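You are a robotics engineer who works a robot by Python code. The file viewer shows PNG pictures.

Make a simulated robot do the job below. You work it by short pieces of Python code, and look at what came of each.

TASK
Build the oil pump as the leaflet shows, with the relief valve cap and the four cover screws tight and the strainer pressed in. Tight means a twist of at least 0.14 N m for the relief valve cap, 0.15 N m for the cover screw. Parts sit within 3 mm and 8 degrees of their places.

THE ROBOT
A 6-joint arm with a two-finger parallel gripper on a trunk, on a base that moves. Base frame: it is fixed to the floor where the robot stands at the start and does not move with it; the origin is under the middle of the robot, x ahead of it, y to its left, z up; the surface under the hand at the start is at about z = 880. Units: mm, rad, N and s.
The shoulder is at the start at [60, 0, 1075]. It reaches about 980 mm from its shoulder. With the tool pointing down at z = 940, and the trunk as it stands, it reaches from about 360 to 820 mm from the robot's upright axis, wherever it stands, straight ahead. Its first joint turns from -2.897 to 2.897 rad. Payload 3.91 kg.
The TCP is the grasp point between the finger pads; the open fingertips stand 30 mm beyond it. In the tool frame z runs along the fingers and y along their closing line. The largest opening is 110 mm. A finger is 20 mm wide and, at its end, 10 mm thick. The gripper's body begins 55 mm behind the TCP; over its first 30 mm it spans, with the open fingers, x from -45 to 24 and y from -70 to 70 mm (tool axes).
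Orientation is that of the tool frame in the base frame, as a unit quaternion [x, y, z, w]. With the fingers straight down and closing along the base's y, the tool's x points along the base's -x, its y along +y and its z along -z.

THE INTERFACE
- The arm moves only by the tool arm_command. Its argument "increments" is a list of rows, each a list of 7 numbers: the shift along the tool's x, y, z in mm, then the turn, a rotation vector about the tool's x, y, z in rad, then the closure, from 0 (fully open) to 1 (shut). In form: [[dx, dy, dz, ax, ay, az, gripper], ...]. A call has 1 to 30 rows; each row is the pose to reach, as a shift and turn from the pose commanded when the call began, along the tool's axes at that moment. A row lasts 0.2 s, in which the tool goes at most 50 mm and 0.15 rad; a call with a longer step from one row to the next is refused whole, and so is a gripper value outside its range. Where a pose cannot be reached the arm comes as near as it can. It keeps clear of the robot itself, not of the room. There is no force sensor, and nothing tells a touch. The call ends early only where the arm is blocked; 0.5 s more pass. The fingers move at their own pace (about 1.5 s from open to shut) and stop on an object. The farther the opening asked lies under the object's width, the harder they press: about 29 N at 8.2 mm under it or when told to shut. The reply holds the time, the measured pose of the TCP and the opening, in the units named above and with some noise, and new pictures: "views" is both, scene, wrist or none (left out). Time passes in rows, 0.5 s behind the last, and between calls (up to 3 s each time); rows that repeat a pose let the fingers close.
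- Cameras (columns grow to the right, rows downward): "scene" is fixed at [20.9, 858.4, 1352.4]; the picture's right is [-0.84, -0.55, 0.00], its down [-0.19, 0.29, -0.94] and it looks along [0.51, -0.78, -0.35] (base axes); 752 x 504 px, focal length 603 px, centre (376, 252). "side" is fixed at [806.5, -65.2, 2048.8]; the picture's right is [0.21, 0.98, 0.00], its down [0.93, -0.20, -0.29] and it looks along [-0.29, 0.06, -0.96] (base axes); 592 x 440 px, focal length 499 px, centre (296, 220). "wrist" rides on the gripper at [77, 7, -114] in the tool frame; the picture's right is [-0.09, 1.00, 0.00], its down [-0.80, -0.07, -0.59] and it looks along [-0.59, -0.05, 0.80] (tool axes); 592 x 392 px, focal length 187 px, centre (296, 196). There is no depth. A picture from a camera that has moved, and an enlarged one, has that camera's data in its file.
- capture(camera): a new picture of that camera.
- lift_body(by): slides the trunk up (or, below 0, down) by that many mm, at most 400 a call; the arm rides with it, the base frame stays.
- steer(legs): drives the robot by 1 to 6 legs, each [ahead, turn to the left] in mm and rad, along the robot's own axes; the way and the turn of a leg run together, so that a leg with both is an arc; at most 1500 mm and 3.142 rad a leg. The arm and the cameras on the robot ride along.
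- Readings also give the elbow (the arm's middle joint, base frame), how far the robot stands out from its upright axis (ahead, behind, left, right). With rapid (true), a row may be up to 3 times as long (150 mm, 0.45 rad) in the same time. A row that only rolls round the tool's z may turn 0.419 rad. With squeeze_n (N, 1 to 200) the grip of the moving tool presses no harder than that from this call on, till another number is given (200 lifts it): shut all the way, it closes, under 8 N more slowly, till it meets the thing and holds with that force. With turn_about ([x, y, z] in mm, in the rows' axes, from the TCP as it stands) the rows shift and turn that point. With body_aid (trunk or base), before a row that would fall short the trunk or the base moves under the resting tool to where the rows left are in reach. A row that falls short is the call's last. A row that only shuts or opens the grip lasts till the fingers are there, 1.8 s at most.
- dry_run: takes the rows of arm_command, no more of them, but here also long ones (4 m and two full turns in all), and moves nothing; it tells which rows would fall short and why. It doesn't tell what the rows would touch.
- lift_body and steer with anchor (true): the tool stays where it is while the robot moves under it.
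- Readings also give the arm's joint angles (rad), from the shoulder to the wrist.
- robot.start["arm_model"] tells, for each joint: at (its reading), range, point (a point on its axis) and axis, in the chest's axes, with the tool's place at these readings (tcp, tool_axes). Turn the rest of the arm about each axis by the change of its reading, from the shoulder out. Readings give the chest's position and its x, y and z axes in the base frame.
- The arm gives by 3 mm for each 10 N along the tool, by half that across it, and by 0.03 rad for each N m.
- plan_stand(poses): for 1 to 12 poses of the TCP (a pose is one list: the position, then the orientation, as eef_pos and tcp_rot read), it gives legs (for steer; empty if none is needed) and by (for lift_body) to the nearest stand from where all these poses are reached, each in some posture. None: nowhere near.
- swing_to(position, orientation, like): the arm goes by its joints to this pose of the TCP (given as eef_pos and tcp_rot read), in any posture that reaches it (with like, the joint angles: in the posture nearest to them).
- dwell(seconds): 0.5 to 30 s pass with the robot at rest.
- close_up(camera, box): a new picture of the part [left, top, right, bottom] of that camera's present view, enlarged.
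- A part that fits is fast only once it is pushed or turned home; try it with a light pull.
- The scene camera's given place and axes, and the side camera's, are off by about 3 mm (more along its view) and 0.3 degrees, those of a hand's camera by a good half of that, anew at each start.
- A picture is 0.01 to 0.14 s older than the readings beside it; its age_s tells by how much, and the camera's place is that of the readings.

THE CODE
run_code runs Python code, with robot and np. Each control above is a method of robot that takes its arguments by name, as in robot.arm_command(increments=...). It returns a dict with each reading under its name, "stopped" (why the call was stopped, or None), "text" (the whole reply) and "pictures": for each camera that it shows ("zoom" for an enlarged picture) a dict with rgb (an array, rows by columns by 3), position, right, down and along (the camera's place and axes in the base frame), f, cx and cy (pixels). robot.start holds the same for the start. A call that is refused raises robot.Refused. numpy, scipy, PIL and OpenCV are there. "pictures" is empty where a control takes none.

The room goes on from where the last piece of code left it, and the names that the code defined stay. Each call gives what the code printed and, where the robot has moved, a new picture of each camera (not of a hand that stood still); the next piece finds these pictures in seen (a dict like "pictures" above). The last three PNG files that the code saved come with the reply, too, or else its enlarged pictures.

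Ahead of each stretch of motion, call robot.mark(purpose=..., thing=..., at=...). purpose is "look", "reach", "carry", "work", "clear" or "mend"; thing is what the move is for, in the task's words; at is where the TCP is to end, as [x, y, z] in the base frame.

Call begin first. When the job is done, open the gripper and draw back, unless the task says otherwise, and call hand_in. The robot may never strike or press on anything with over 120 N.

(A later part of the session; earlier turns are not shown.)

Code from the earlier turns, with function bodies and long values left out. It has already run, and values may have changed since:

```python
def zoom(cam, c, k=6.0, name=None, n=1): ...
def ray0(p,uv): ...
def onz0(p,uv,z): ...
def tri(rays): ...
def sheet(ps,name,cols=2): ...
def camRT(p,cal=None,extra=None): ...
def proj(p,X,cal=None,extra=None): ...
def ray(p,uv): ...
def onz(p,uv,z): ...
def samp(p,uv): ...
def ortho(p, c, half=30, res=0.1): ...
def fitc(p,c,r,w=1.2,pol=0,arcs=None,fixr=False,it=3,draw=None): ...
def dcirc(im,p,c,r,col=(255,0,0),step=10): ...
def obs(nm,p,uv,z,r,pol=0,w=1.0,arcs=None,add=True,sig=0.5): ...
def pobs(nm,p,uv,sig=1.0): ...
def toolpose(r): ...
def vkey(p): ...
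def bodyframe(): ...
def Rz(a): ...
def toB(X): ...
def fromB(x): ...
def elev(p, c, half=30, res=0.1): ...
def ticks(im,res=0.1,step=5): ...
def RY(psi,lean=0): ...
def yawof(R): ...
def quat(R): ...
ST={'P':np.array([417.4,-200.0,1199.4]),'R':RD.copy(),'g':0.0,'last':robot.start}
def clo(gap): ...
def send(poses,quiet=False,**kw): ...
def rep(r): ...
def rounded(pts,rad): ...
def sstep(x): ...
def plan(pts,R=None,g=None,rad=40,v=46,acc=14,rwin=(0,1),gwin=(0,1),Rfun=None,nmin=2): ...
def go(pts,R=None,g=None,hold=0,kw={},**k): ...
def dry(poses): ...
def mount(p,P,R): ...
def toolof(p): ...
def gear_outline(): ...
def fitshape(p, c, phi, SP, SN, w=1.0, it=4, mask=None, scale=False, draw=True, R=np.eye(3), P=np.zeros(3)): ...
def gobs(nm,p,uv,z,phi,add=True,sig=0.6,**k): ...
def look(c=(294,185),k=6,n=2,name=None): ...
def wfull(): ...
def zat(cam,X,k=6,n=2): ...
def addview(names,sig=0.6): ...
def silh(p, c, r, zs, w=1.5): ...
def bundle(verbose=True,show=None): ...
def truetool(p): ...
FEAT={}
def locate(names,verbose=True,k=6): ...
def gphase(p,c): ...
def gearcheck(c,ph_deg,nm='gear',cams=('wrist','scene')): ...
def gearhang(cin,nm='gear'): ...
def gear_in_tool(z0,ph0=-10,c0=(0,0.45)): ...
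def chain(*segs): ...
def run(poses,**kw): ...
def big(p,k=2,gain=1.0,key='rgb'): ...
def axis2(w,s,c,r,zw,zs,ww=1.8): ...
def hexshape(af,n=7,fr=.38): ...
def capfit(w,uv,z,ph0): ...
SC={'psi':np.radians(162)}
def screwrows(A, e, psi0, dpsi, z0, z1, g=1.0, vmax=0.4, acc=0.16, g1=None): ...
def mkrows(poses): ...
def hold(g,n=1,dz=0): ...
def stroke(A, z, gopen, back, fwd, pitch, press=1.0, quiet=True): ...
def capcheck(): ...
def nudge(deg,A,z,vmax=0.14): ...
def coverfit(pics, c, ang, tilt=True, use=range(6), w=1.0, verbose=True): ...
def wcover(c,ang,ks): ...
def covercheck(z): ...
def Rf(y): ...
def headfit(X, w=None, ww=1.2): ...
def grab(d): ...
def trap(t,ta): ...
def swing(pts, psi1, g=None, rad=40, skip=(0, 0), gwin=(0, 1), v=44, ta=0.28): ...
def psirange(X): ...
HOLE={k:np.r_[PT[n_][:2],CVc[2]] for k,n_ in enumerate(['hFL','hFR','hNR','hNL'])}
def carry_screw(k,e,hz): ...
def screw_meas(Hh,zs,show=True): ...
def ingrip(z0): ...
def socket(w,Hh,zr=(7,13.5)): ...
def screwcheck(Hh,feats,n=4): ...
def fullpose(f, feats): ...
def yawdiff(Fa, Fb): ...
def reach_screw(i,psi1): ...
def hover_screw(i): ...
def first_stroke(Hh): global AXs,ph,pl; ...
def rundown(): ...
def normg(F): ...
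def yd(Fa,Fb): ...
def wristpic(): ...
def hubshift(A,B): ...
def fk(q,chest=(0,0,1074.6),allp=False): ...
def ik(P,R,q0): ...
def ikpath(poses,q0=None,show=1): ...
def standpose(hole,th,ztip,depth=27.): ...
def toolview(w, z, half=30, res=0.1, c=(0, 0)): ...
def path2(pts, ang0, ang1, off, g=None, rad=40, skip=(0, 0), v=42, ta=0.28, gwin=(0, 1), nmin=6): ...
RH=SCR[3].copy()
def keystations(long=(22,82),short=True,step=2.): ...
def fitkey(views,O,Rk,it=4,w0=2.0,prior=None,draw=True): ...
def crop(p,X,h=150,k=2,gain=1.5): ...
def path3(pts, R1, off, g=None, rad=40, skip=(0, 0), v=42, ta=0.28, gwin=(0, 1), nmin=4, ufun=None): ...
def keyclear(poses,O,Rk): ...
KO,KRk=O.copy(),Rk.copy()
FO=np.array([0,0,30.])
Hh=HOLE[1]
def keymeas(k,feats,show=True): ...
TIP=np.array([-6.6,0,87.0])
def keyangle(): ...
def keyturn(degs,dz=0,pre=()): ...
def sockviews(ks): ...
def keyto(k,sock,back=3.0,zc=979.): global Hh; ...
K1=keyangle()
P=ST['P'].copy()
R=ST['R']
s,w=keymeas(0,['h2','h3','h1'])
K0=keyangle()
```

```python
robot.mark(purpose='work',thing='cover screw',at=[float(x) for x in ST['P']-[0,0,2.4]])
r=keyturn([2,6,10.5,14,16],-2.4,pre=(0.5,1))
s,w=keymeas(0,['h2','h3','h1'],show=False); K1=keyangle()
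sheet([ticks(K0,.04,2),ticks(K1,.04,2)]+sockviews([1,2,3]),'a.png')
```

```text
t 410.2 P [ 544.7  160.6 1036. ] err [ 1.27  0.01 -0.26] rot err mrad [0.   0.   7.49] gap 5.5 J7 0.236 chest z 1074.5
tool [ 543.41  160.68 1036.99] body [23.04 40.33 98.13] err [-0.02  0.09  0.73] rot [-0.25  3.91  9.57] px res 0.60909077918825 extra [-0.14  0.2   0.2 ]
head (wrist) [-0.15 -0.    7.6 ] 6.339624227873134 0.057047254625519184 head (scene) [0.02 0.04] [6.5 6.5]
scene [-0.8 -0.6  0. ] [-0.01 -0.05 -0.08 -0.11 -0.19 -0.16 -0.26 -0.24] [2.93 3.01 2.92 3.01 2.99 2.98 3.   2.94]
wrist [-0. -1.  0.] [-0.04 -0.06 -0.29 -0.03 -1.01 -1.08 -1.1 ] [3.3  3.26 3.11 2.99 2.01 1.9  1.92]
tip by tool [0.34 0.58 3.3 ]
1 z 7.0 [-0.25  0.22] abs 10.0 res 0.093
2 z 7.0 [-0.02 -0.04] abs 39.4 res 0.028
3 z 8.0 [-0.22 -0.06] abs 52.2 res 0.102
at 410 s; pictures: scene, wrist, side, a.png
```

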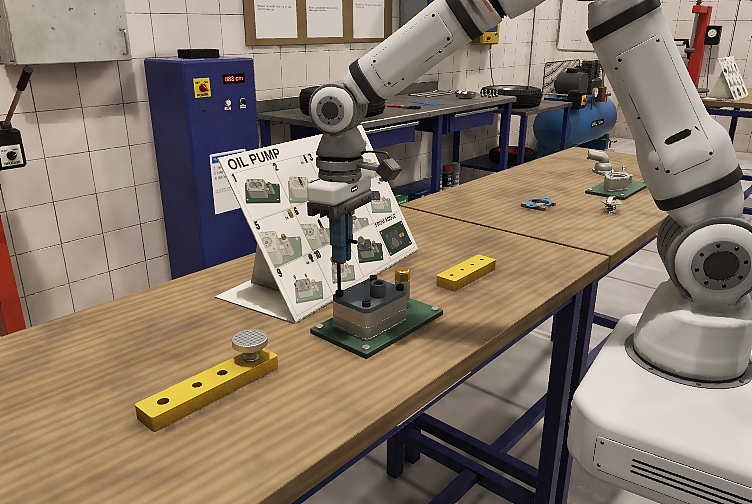

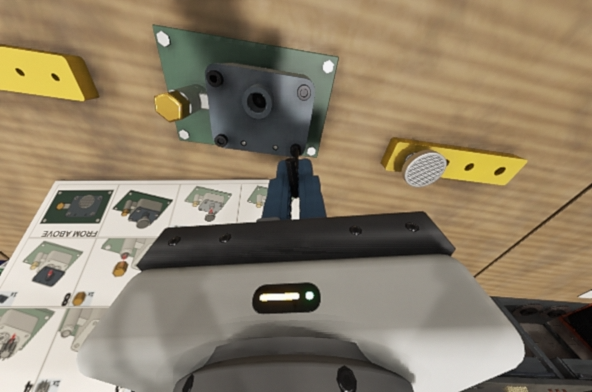

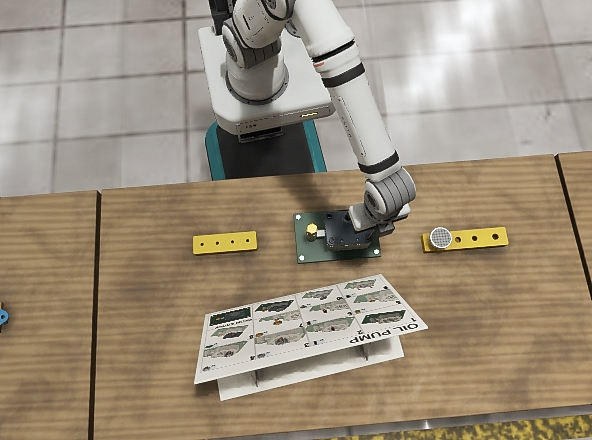

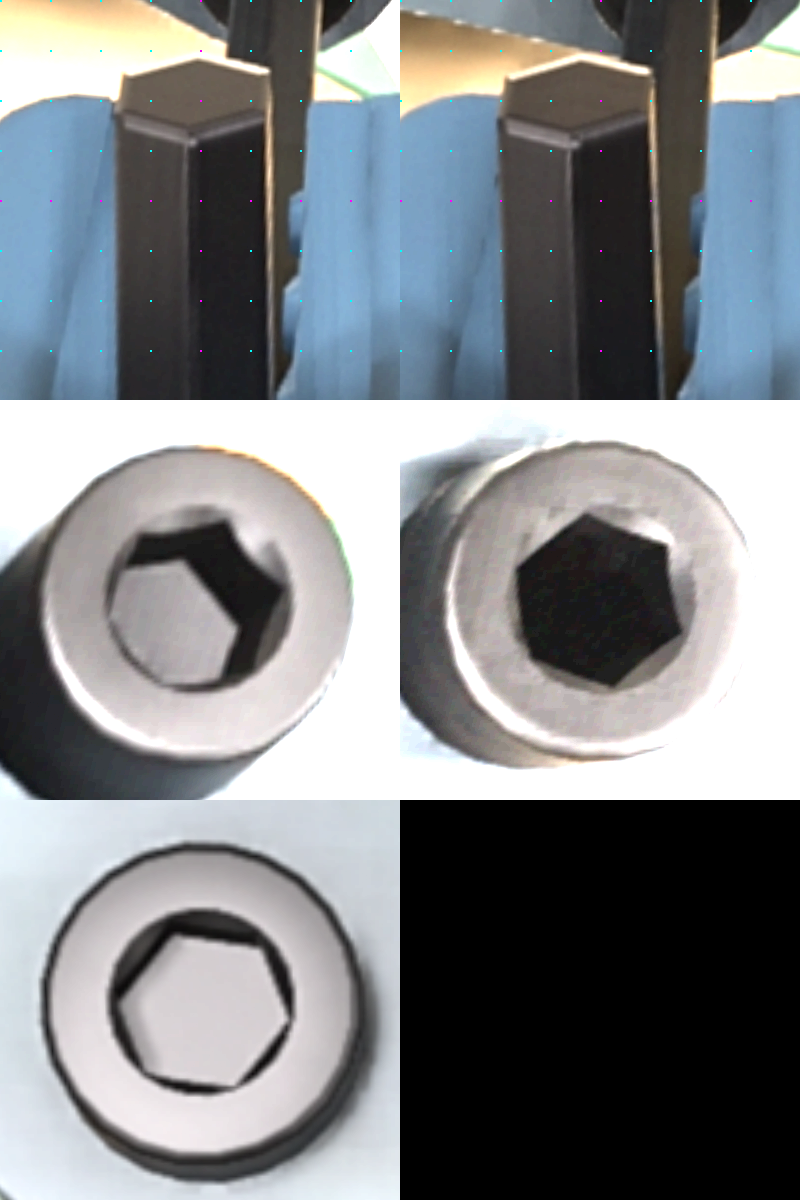

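```python
A=ST['P']+ST['R']@TIP; Hh=HOLE[1]; psi1=np.radians(9-30); KOFF=np.array([0.5,0.0])
R0=RY(SC['psi']+np.radians(3.5)); first=[(A-R0@TIP,R0,1.)]
end=np.r_[Hh[:2]+KOFF,Hh[2]+8+2.]; R1=RY(psi1)
keep=dict(ST); ST['P'],ST['R']=first[0][:2]
mid=path3([np.r_[A[:2],970],np.r_[end[:2],970],end],R1,TIP,rad=[12,10],skip=(2,1),v=24,ta=0.3)
ST['P'],ST['R']=keep['P'],keep['R']
print(np.round([P+R@TIP for P,R,g in mid]).tolist())
robot.mark(purpose='carry',thing='hex key',at=[float(x) for x in mid[-1][0]-[0,0,5]])
r=send(first+mid); SC['psi']=psi1
P=ST['P'].copy(); R=ST['R']
r=send([(P+[0,0,-d],R,1.) for d in (0.6,1.8,3.4,5.0)])
f=wfull(); print({k:np.round(proj(f,v[0])) for k,v in FEAT.items() if k[0]=='h' or k in('c4','c5')})
s,w=keymeas(1,['h2','h3','h0']); K0=keyangle()
```

```text
[[550.0, 161.0, 953.0], [550.0, 160.0, 965.0], [547.0, 143.0, 970.0], [545.0, 124.0, 970.0], [542.0, 104.0, 970.0], [540.0, 86.0, 970.0], [539.0, 79.0, 961.0], [539.0, 79.0, 957.0]]
t 412.4 P [ 533.2   81.6 1044.1] err [ 0.65 -0.22  0.44] rot err mrad [-4.3  -1.24  0.37] gap 5.4 J7 0.541 chest z 1074.5
t 413.3 P [ 532.1   82.5 1040. ] err [-0.45  0.68  1.34] rot err mrad [-6.26 -0.87  2.7 ] gap 5.4 J7 0.541 chest z 1074.6
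{'c4': array([347., 133.]), 'c5': array([315., 143.]), 'h0': array([370., 127.]), 'h1': array([295., 150.]), 'h3': array([365.,  62.]), 'h2': array([277.,  94.])}
tool [ 531.58   81.67 1040.63] body [ 22.02 -39.55 101.76] err [-0.97 -0.15  1.97] rot [-6.98 -1.36  2.34] px res 0.6781268654235646 extra [-1.31 -0.55 -0.1 ]
head (wrist) [-0.08 -0.04  7.6 ] 6.369631866506803 0.05414013275309326 head (scene) [0.04 0.04] [6.48 6.48]
scene [-0.83 -0.55  0.  ] [1.21 1.19 1.18 1.16 1.09 1.03 1.   1.07] [3.39 3.37 3.36 3.36 3.17 3.21 3.2  3.35]
wrist [-0.45 -0.89  0.  ] [0.93 0.95 1.14 1.11 0.87 0.35 1.69] [3.03 3.13 3.   3.03 2.73 2.05 3.41]
tip by tool [-0.35 -0.74  6.99]
at 413 s; pictures: scene, wrist, side, a.png
```

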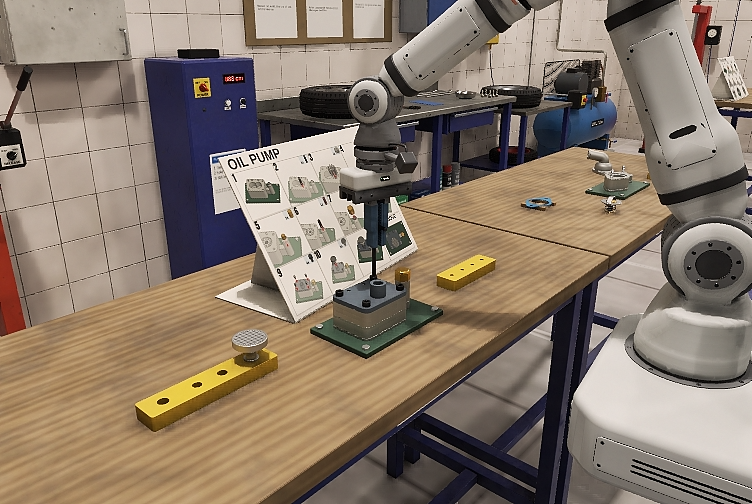

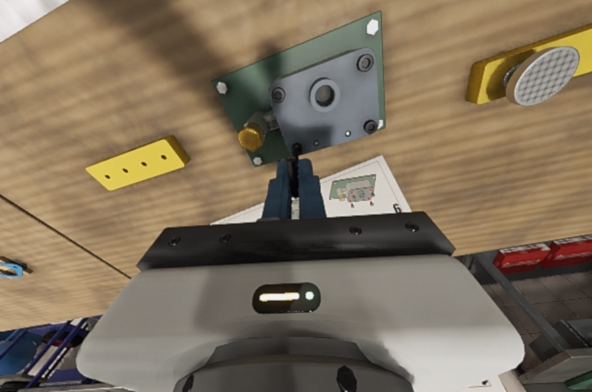

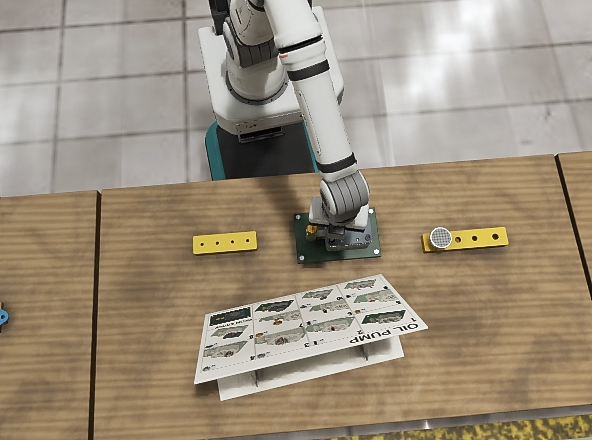

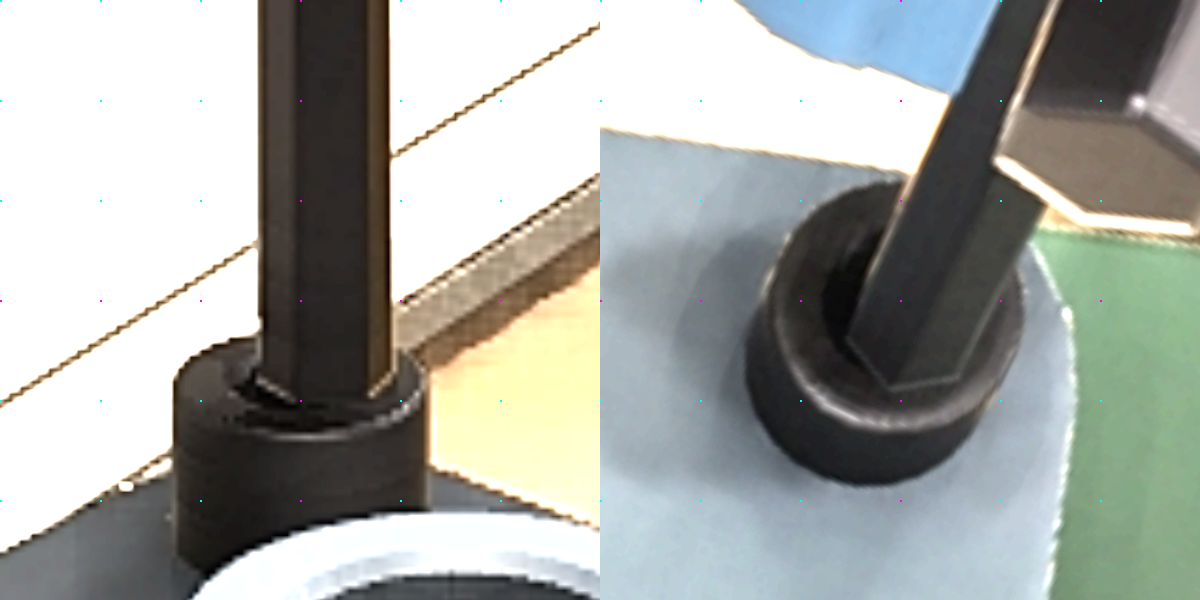

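```python
P=ST['P'].copy(); R=ST['R']
robot.mark(purpose='mend',thing='hex key',at=[float(x) for x in P+[0.85,0.35,0]])
r=send([(P+d,R,1.) for d in ([0.3,0.1,2.8],[0.85,0.35,3.5],[0.85,0.35,2.4],[0.85,0.35,1.0],[0.85,0.35,0])])
s,w=keymeas(1,['h2','h3','h0']); K0=keyangle()
```

```text
t 414.7 P [ 533.4   82.9 1037. ] err [ 0.    0.73 -1.66] rot err mrad [-1.97  0.36  4.67] gap 5.4 J7 0.534 chest z 1074.5
tool [ 533.01   81.9  1037.91] body [ 23.41 -39.12  99.04] err [-0.38 -0.27 -0.75] rot [0.39 2.09 3.12] px res 0.6585816144065575 extra [-0.    0.08  0.07]
head (wrist) [-0.04 -0.02  7.6 ] 6.388657430913925 0.06080844031703814 head (scene) [0.04 0.04] [6.48 6.48]
scene [-0.83 -0.55  0.  ] [-0.21 -0.21 -0.23 -0.24 -0.24 -0.38 -0.4  -0.32] [3.37 3.37 3.37 3.36 3.34 3.2  3.2  3.36]
wrist [-0.44 -0.9   0.  ] [-0.15 -0.41 -0.09 -0.11 -0.91 -0.24  0.51] [3.2  3.06 2.96 3.   2.14 2.61 3.36]
tip by tool [0.8  0.14 4.23]
at 415 s; pictures: scene, wrist, side, a.png
```

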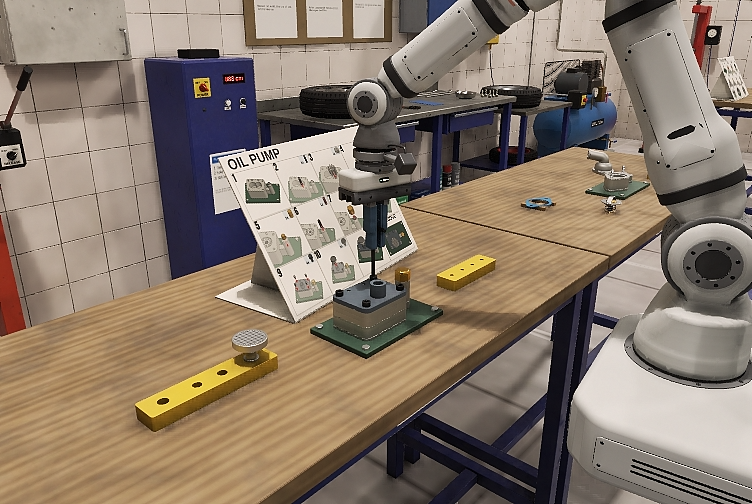

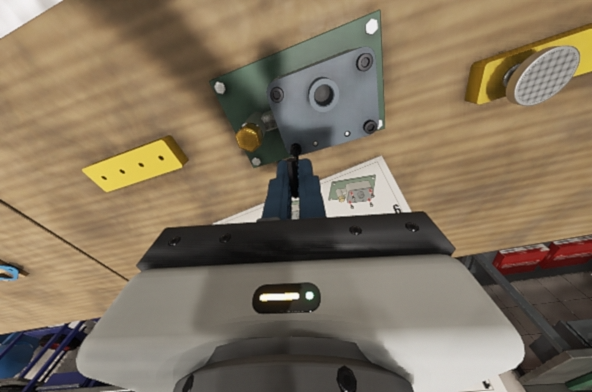

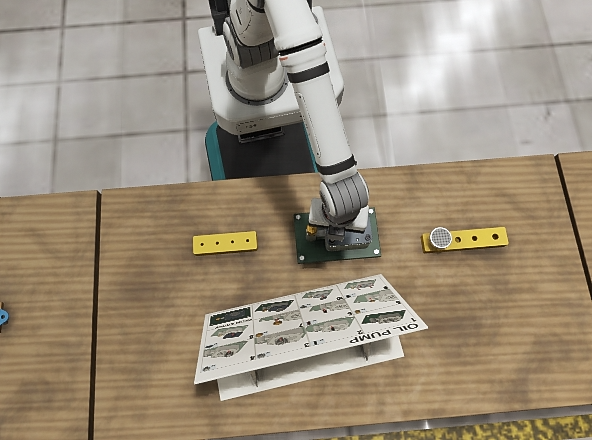

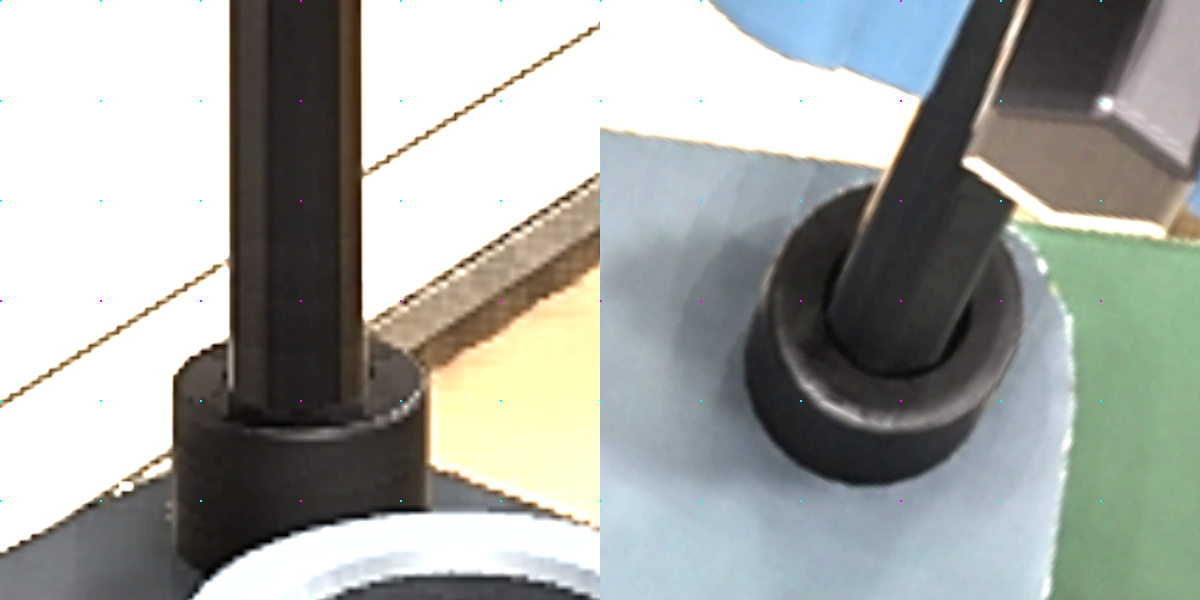

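```python
robot.mark(purpose='work',thing='cover screw',at=[float(x) for x in ST['P']-[0,0,2.2]])
r=keyturn([2,6,11,15.5,18.5,20],-2.2,pre=(1,))
s,w=keymeas(1,['h2','h3','h0'],show=False); K1=keyangle()
sheet([ticks(K0,.04,2),ticks(K1,.04,2)]+sockviews([0,2,3]),'a.png')
```

```text
t 416.4 P [ 535.1   83.2 1035.6] err [ 0.52 -0.93 -0.86] rot err mrad [ 3.05 -3.27  6.94] gap 5.5 J7 0.881 chest z 1074.6
tool [ 533.86   83.29 1035.87] body [ 24.06 -37.63  97.  ] err [-0.72 -0.84 -0.6 ] rot [ 3.99 -2.16  6.8 ] px res 0.6381293476590599 extra [0.29 1.02 1.77]
head (wrist) [-0.03  0.06  7.6 ] 6.3877787972277495 0.06212543101409773 head (scene) [0.04 0.05] [6.46 6.47]
scene [-0.83 -0.55  0.  ] [ 0.35 -0.06 -0.08 -0.09 -0.14 -0.26 -0.11 -0.12] [2.81 3.26 3.26 3.25 3.26 3.36 3.19 3.2 ]
wrist [-0.71 -0.71  0.  ] [-0.03 -0.22  0.07 -1.   -0.96 -0.95 -0.91] [3.19 3.1  2.95 1.88 1.94 1.83 1.87]
tip by tool [ 0.85 -0.11  2.2 ]
0 z 8.0 [-0.75 -0.27] abs 38.6 res 0.118
2 z 8.0 [0.03 0.28] abs 26.9 res 0.117
3 z 8.0 [-0.16 -0.24] abs 54.0 res 0.128
at 416 s; pictures: scene, wrist, side, a.png
```

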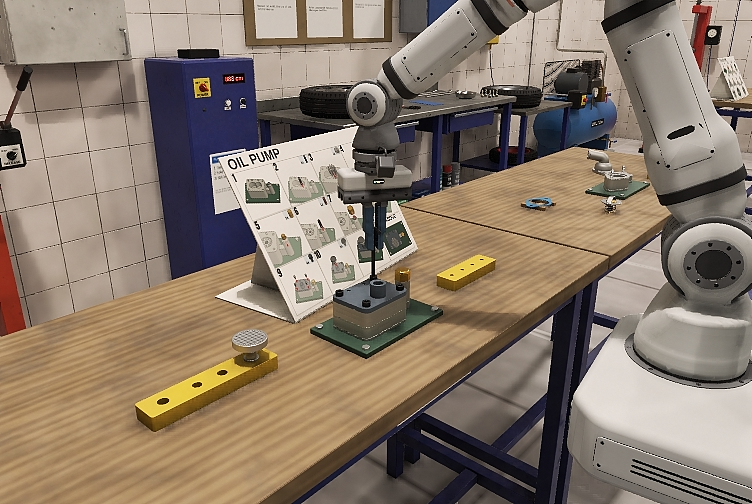

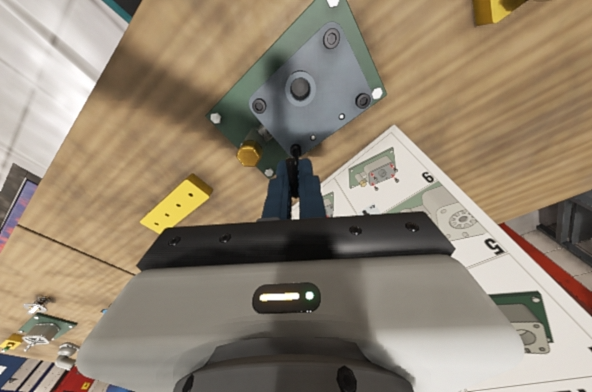

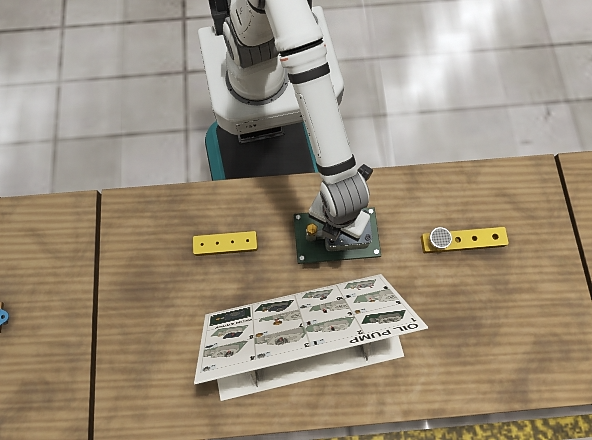

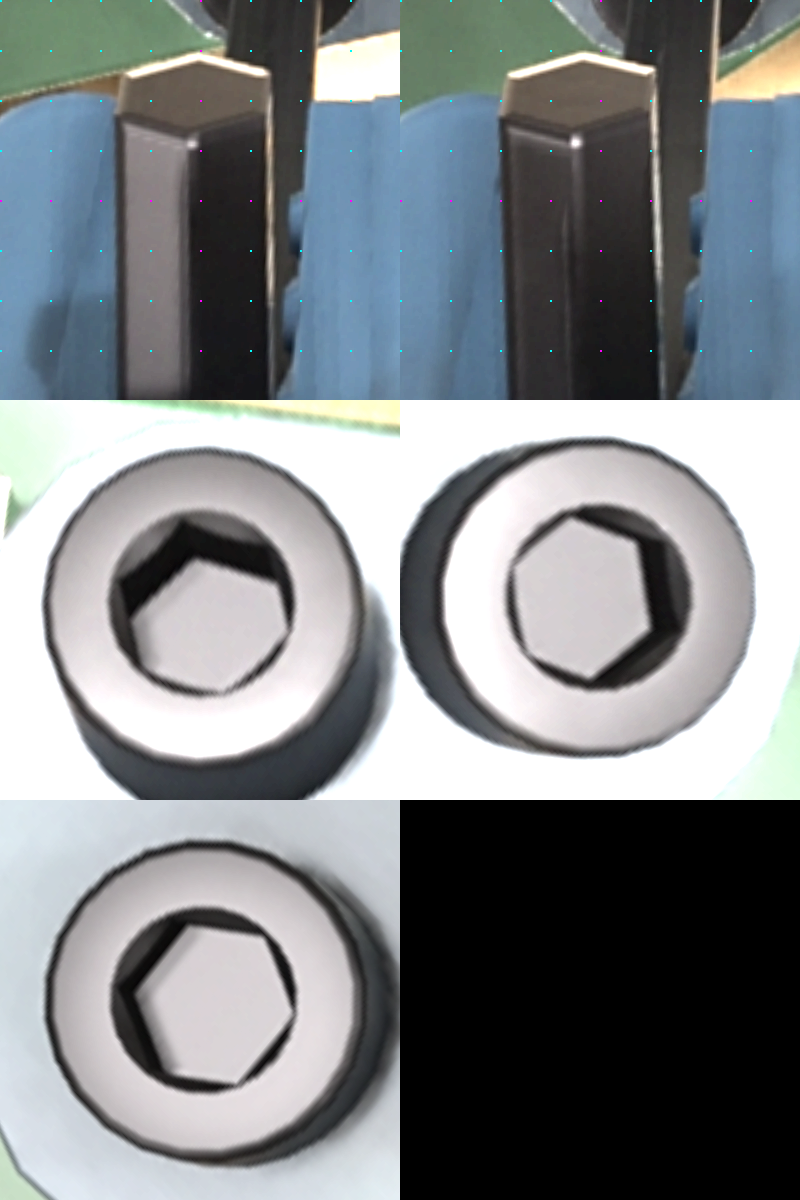

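```python
A=ST['P']+ST['R']@TIP; psi1=np.radians(-50)
R0=RY(SC['psi']+np.radians(3.5)); first=[(A-R0@TIP,R0,1.)]
TIP=np.array([-6.0,0,87.]); end=RH+[-0.5,-0.3,4.]; R1=RY(psi1)
keep=dict(ST); ST['P'],ST['R']=first[0][:2]
mid=path3([np.r_[A[:2],982],np.r_[end[:2],975],end],R1,TIP,rad=[18,50],skip=(2,1),v=40,ta=0.3)
ST['P'],ST['R']=keep['P'],keep['R']
print(np.round([P+R@TIP for P,R,g in mid]).tolist())
robot.mark(purpose='carry',thing='hex key',at=[float(x) for x in mid[-1][0]-[0,0,24]])
r=send(first+mid); SC['psi']=psi1
def rackmeas():
    s=zat('scene',RH+[0,0,40],6,n=3); w=zat('wrist',RH+[0,0,5],6,n=3); w['extra']=np.zeros(6); P,R=truetool(w); d=np.degrees(yawof(R))+180
    cc,rr,res=fitc(w,RH,4.1,2.2,1,[(d-100,d+100)],it=5,fixr=True); print('hole by wrist',cc-RH,res,'in tool',R.T@(cc-P))
    rs,es=silh(s,RH,3.3,RH[2]+np.arange(9,50,8.),2.6); print('scene',rs,es[:,1]-0.16,es[:,2])
    rw,ew=silh(w,np.r_[cc[:2],0],3.0,RH[2]+np.arange(8,24,4.),2.2); print('wrist',rw,ew[:,1],ew[:,2])
    sheet([np.clip(elev(s,RH+[0,0,8],15,.05)*1.3,0,255).astype(np.uint8),ticks(np.clip(ortho(w,cc,15,.05)*1.5,0,255).astype(np.uint8),.05)],'a.png')
rackmeas()
```

```text
[[539.0, 80.0, 954.0], [539.0, 80.0, 968.0], [536.0, 64.0, 982.0], [528.0, 33.0, 981.0], [519.0, -5.0, 980.0], [510.0, -42.0, 979.0], [501.0, -80.0, 978.0], [492.0, -118.0, 977.0], [483.0, -156.0, 976.0], [474.0, -193.0, 971.0], [469.0, -213.0, 948.0], [468.0, -217.0, 925.0], [468.0, -217.0, 912.0], [468.0, -217.0, 907.0]]
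t 419.7 P [ 465.9 -213.6  993.7] err [ 1.67 -1.34 -0.3 ] rot err mrad [2.66 0.97 3.52] gap 5.4 J7 0.382 chest z 1074.5
hole by wrist [ 0.11 -0.61  0.  ] 0.02195492804980148 in tool [-4.21  0.42 89.88]
scene [-0.92 -0.39  0.  ] [0.15 0.2  0.12 0.16 0.09 0.13] [3.33 3.32 3.32 3.3  3.31 3.31]
wrist [-0.81 -0.58  0.  ] [0.63 0.67 0.6  0.59] [2.95 2.95 3.   2.97]
at 420 s; pictures: scene, wrist, side, a.png
```

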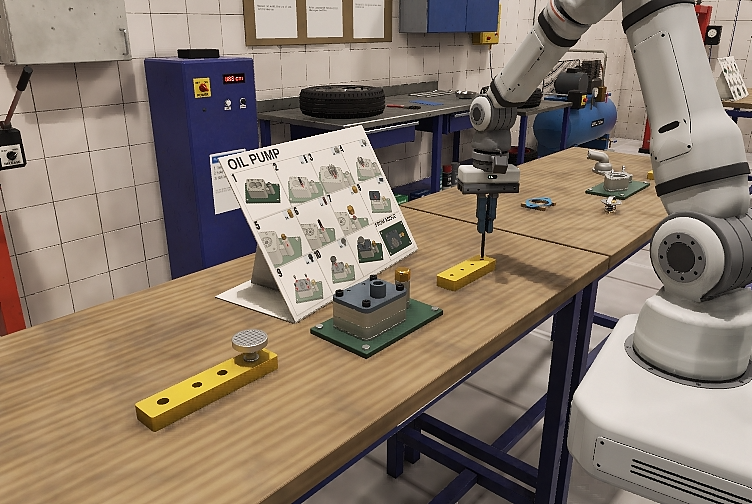

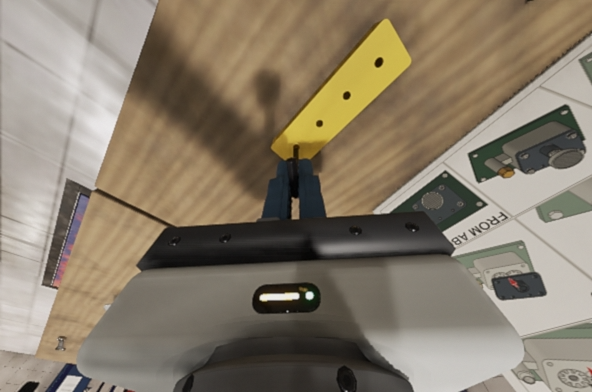

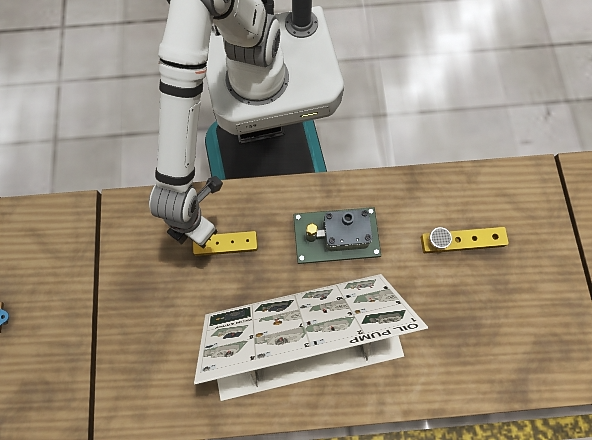

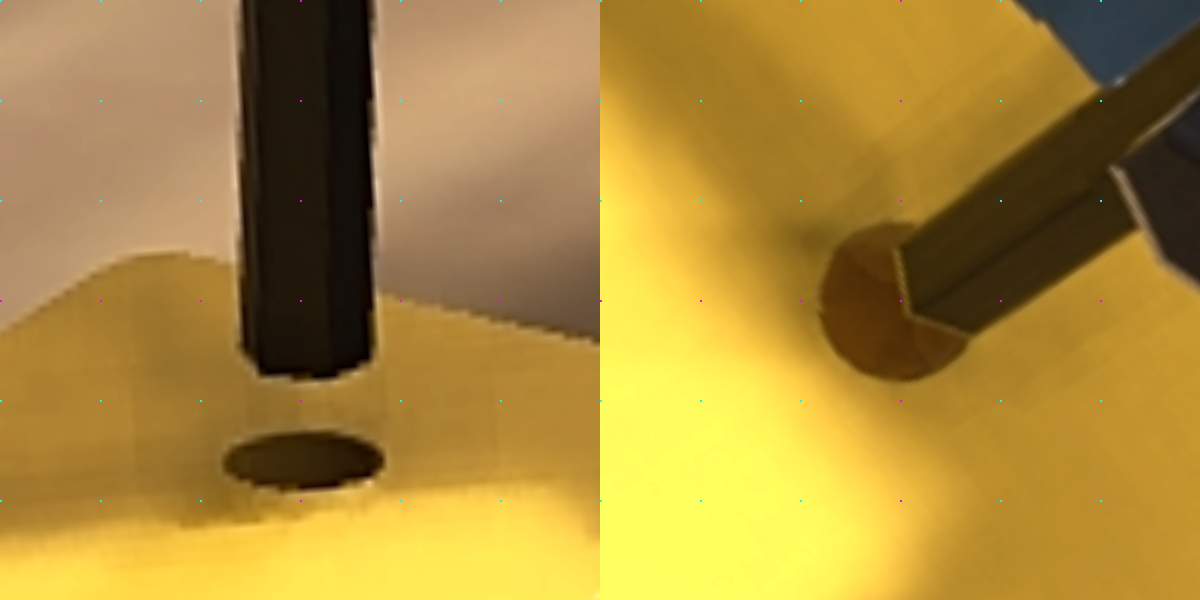

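```python
P=ST['P'].copy(); R=ST['R']; d0=np.array([-0.1,1.1,0])
r=send([(P+d0*f+[0,0,-d],R,1.) for f,d in ((1,0.8),(1,2.4),(1,4.6),(1,7.0))])
rackmeas()
```

```text
t 421.0 P [ 464.5 -211.4  986.6] err [ 0.37 -0.24 -0.4 ] rot err mrad [0.   0.   3.52] gap 5.4 J7 0.386 chest z 1074.5
hole by wrist [-1.18  1.17  0.  ] 0.040668607434581006 in tool [-6.13 -0.51 84.99]
scene [-0.92 -0.39  0.  ] [-0.22 -0.24 -0.24 -0.27 -0.26 -0.32] [3.34 3.3  3.34 3.29 3.32 3.38]
wrist [-0.82 -0.57  0.  ] [-0.14 -0.14 -0.17 -1.18] [3.02 3.02 3.01 1.98]
at 421 s; pictures: scene, wrist, side, a.png
```

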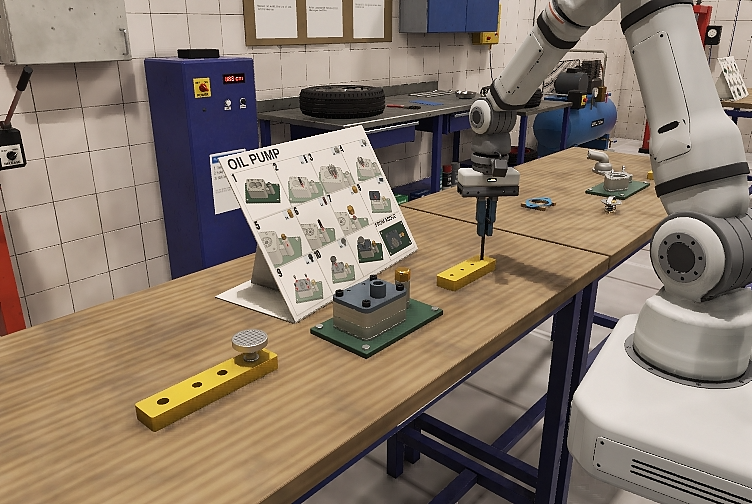

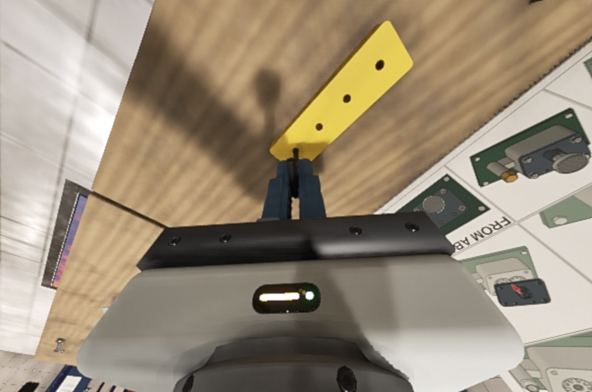

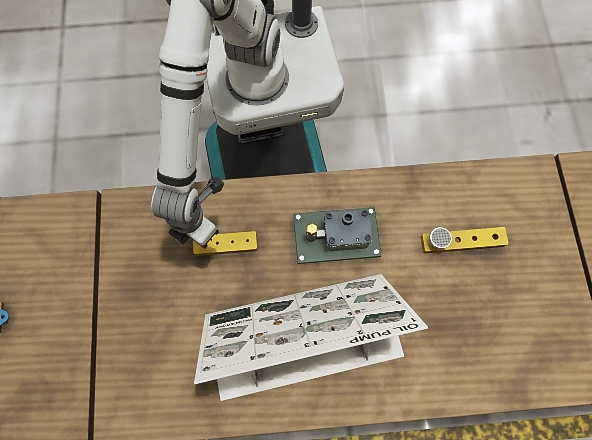

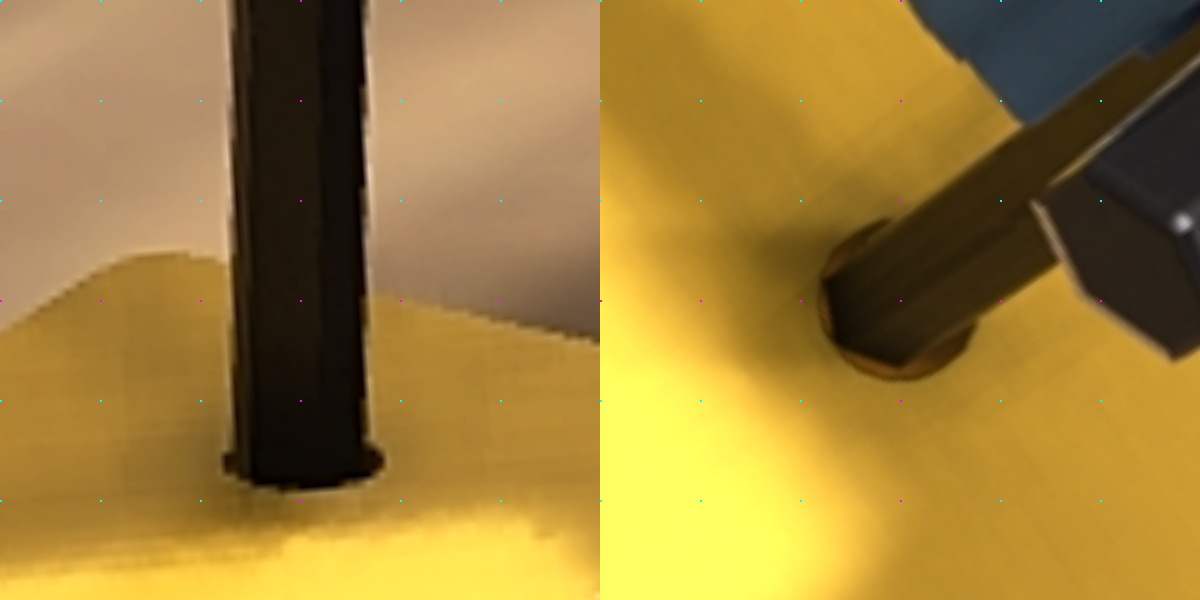

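```python
P=ST['P'].copy(); R=ST['R']; T=P+[-0.1,-0.1,-18.8]
r=go([T],acc=6)
robot.mark(purpose='clear',thing='hex key',at=[float(x) for x in T])
r=send([(T,R,clo(24))]*2)
s=zat('scene',RH+[0,0,45],6,n=3); sd=zat('side',RH+[0,0,45],6,n=3); w=zoom('wrist',(295,160),3,n=3); w['extra']=np.zeros(6)
tv=toolview(w,-5,35,0.14)
sheet([s['rgb'],sd['rgb'],w['rgb'],ticks(np.clip(tv*1.8,0,255).astype(np.uint8),0.14)],'a.png')
```

```text
t 422.3 P [ 464.2 -212.1  966.5] err [ 0.17 -0.84 -1.7 ] rot err mrad [2.66 0.97 3.52] gap 5.4 J7 0.384 chest z 1074.5
t 423.2 P [ 465.3 -212.4  967.5] err [ 1.27 -1.14 -0.7 ] rot err mrad [2.66 0.97 3.52] gap 23.1 J7 0.384 chest z 1074.5
at 423 s; pictures: scene, wrist, side, a.png
```

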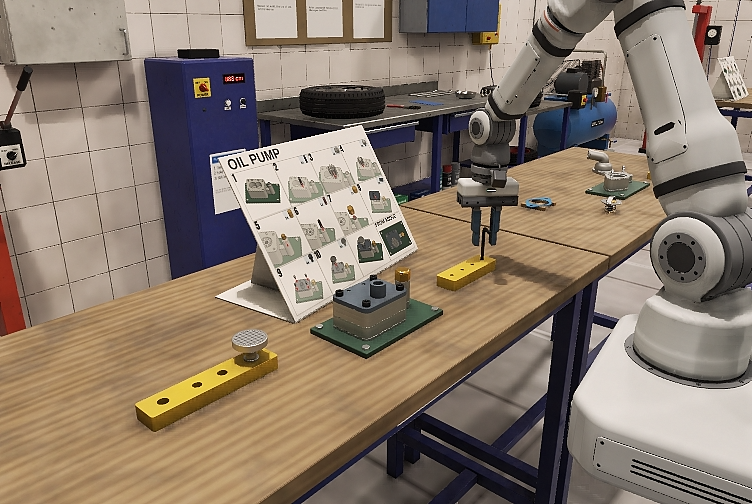

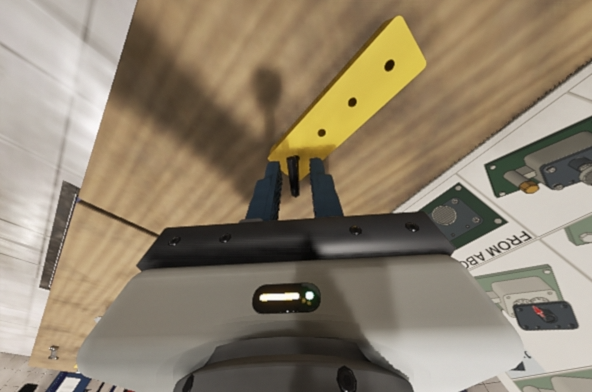

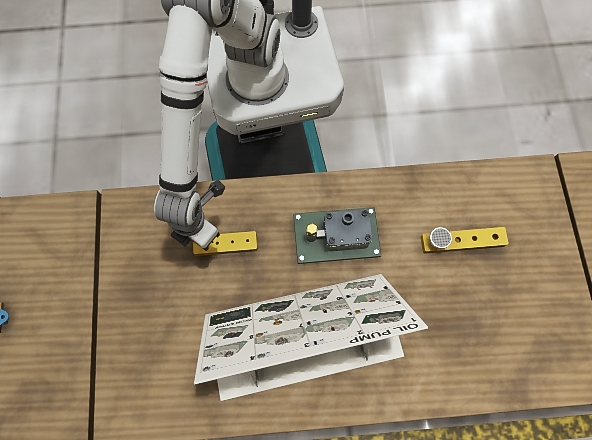

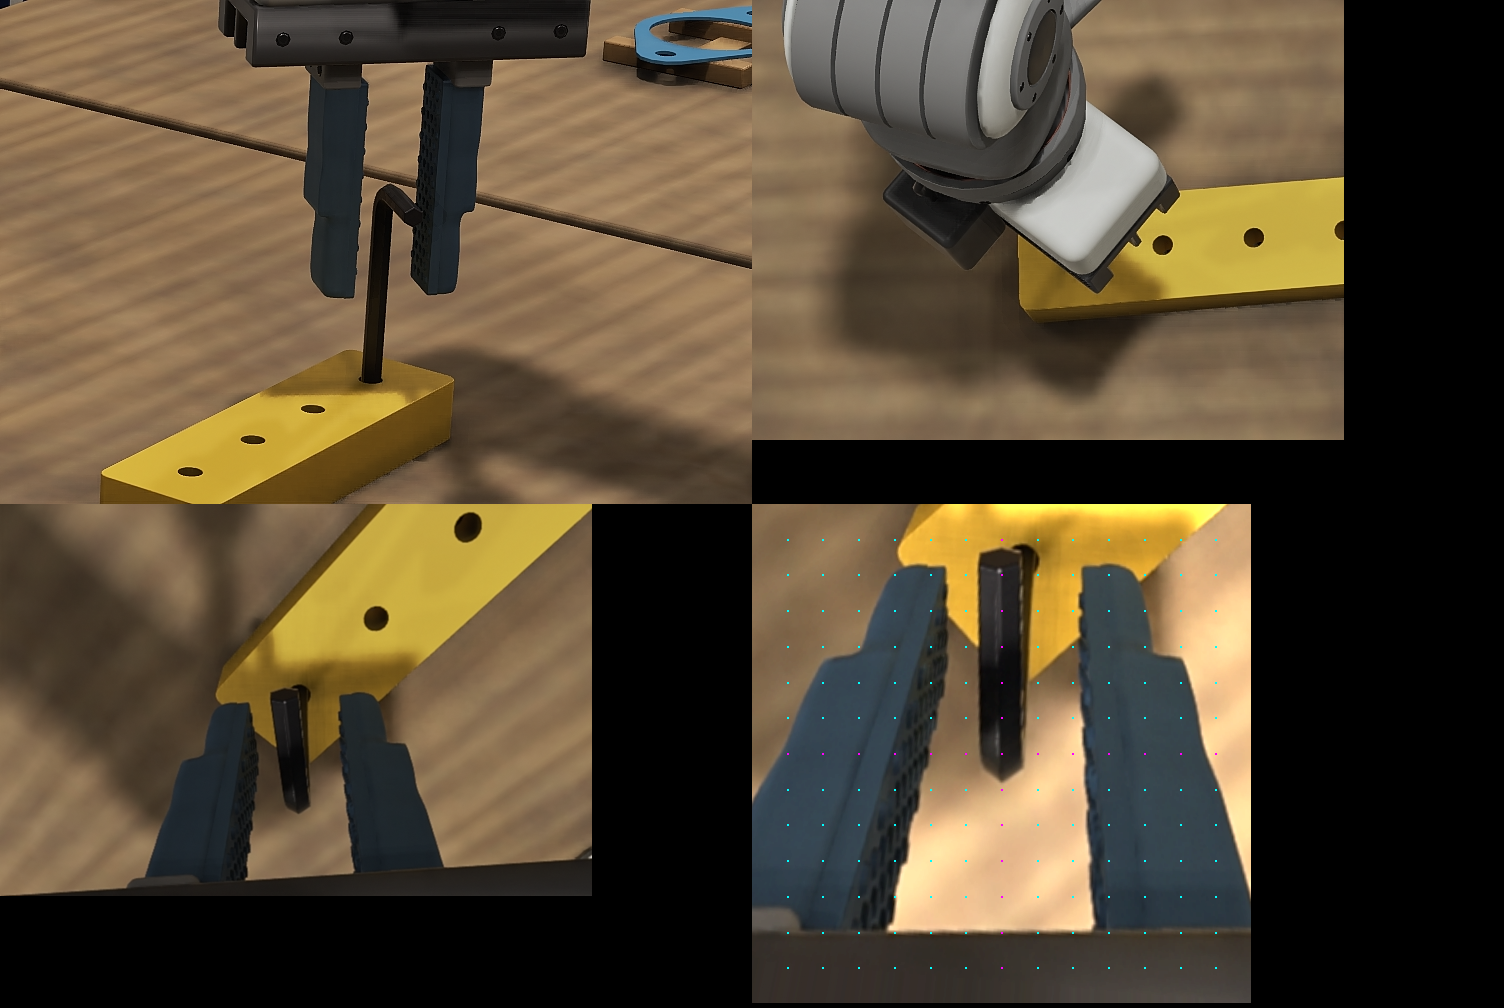

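```python
O,Rk=KO.copy(),KRk.copy()
RT=np.c_[Rk[:,2],-Rk[:,0],-Rk[:,1]]; Gp=O+Rk@np.array([0,0,69.]); PT_=Gp-RT@np.array([0,0,26.3])-[0.5,0.3,-1.0]
F0=ST['P']+ST['R']@FO; F1=PT_+RT@FO; top=np.r_[F0[:2],1000.]; back=F1-RT[:,2]*17
poses=path3([top,back+[-2,-2,48],back,F1],RT,FO,g=clo(24),rad=[10,14,10],skip=(3,2),ufun=lambda t:np.interp(t,[0,.04,.1,.2,.28,.66,.85,.95,1],[0,.02,.13,.36,.43,.62,.88,.985,1]))
print(len(poses),keyclear(poses,O,Rk)); Q=ikpath(poses,show=3)
```

```text
21 [ 8.   8.   8.   7.9 12.2 17.3 21.4 23.3 24.6 25.4 25.2 23.7 21.8 19.4 15.6 12.7 11.5 11.1  9.5  8.4  8.4]
0 [ 464. -211.  973.] [ 0.48  0.38  2.04 -0.    0.72  0.39] margin 0.52 err 0.0 wrist [ 464. -211. 1178.]
3 [ 464. -212. 1013.] [0.5  0.32 2.   0.05 0.84 0.37] margin 0.57 err 0.0 wrist [ 463. -220. 1218.]
6 [ 460. -225. 1026.] [0.66 0.38 1.91 0.4  1.05 0.24] margin 0.65 err 0.0 wrist [ 443. -299. 1216.]
9 [ 451. -241. 1021.] [0.82 0.48 1.89 0.68 1.24 0.2 ] margin 0.68 err 0.0 wrist [ 403. -368. 1174.]
12 [ 443. -249. 1005.] [0.94 0.6  1.93 0.94 1.38 0.2 ] margin 0.63 err 0.0 wrist [ 355. -405. 1105.]
15 [ 437. -248.  975.] [1.02 0.74 2.01 1.2  1.5  0.18] margin 0.51 err 0.0 wrist [ 309. -403. 1016.]
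18 [ 441. -239.  950.] [1.03 0.86 2.09 1.41 1.6  0.17] margin 0.40 err 0.0 wrist [ 285. -372.  950.]
20 [ 447. -233.  950.] [1.01 0.86 2.09 1.43 1.6  0.16] margin 0.41 err 0.0 wrist [ 291. -367.  950.]
at 423 s; pictures: none, as the robot has not moved
```

```python
robot.mark(purpose='reach',thing='hex key',at=[float(x) for x in PT_])
r=run(poses)
s=zat('scene',RH+[0,0,45],6,n=3); sd=zat('side',RH+[0,0,45],6,n=4); w=zoom('wrist',(285,170),3,n=2); w['extra']=np.zeros(6)
O,Rk=fitkey([(s,keystations((25,52),short=True)),(sd,keystations((25,55)))],KO,KRk,it=4,w0=1.2)
sheet([ticks(np.clip(ortho(sd,np.r_[Gp[:2],Gp[2]+10],25,.0625)*1.5,0,255).astype(np.uint8),.0625),ticks(np.clip(toolview(w,26.3,25,0.0625,(5,0))*1.5,0,255).astype(np.uint8),.0625)],'a.png')
```

```text
t 427.7 P [ 447.9 -235.5  949.3] err [ 0.8  -2.07 -1.09] rot err mrad [-3.52  0.56  0.51] gap 23.1 J7 0.162 chest z 1074.5
key tip [ 468.3  -216.45  880.54] axis [  -1.89   -1.48 1000.  ] short az 130.6 med res 0.048 [-0.14 -0.12]
at 428 s; pictures: scene, wrist, side, a.png
```

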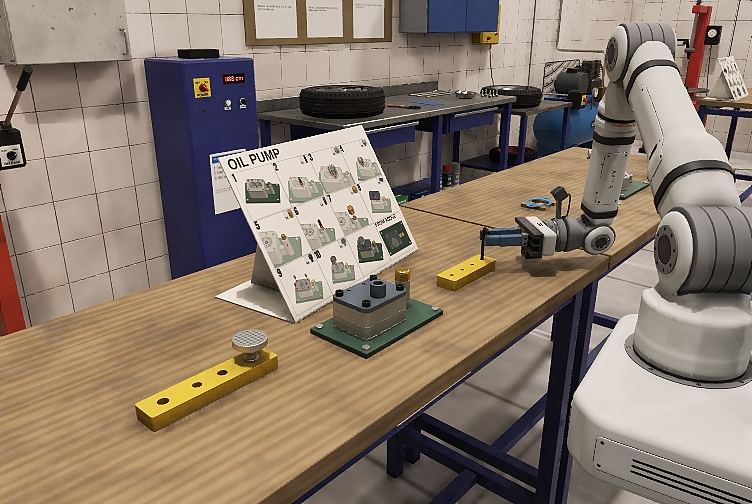

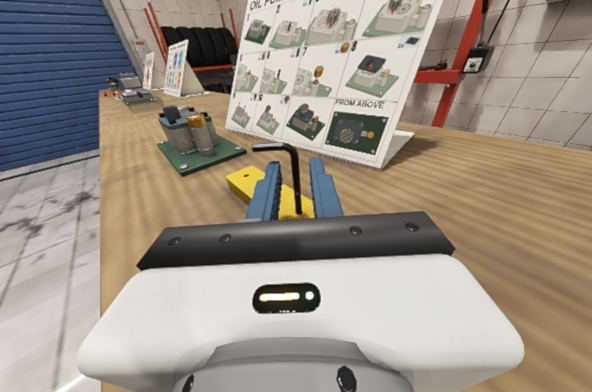

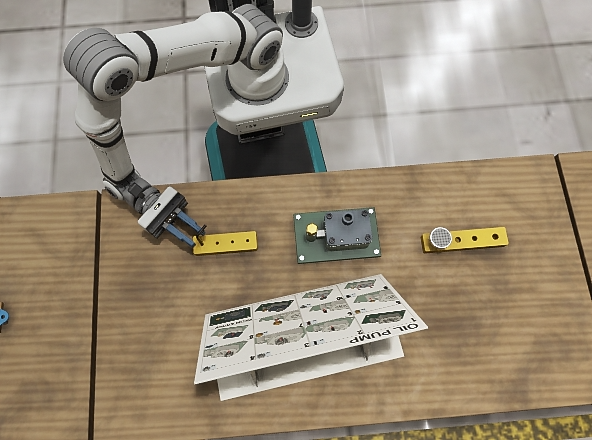

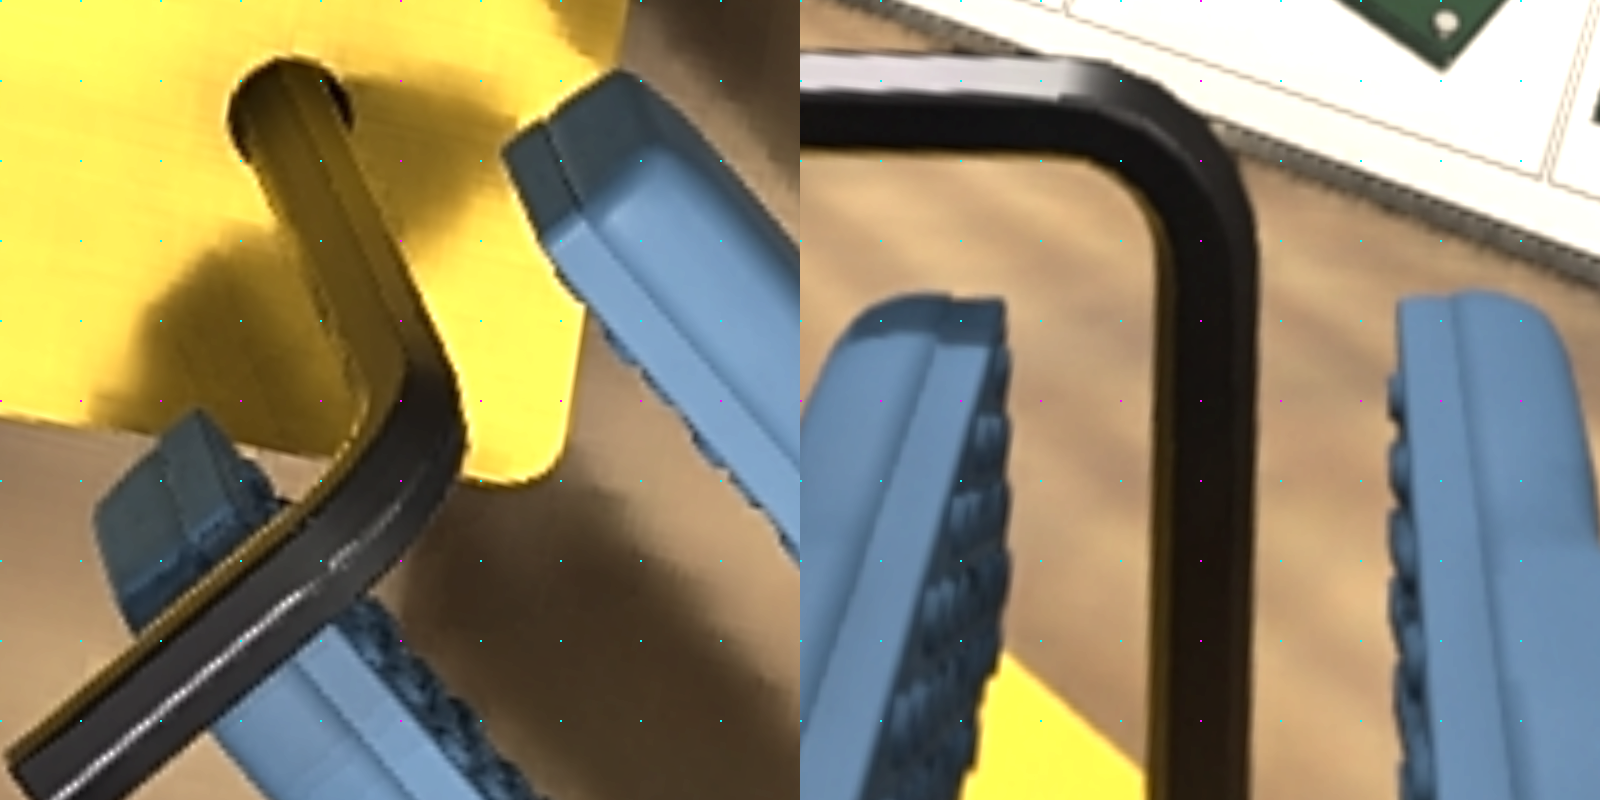

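```python
TH=np.radians(40.6); R1=RY(TH-np.pi,-np.pi/2)
T=np.array([468.2,-216.55,950.4])-R1[:,2]*25.7; print(T-ST['P'])
r=send([(T,R1,ST['g']),(T,R1,ST['g']),(T,R1,1.),(T,R1,1.)])
s=zat('scene',RH+[0,0,60],6,n=3); sd=zat('side',RH+[0,0,45],6,n=4); w=zoom('wrist',(285,170),3,n=2); w['extra']=np.zeros(6)
sheet([ticks(np.clip(ortho(sd,np.r_[Gp[:2],Gp[2]+10],20,.08)*1.5,0,255).astype(np.uint8),.08),ticks(np.clip(toolview(w,26.3,20,0.08,(10,-5))*1.5,0,255).astype(np.uint8),.08),np.clip(elev(s,np.r_[RH[:2],955],20,.08)*1.6,0,255).astype(np.uint8)],'a.png')
```

```text
[1.59 0.16 0.01]
t 429.1 P [ 448.4 -233.3  949. ] err [-0.29 -0.03 -1.4 ] rot err mrad [-0.35 -3.14  0.66] gap 6.0 J7 0.18 chest z 1074.5
at 429 s; pictures: scene, wrist, side, a.png
```

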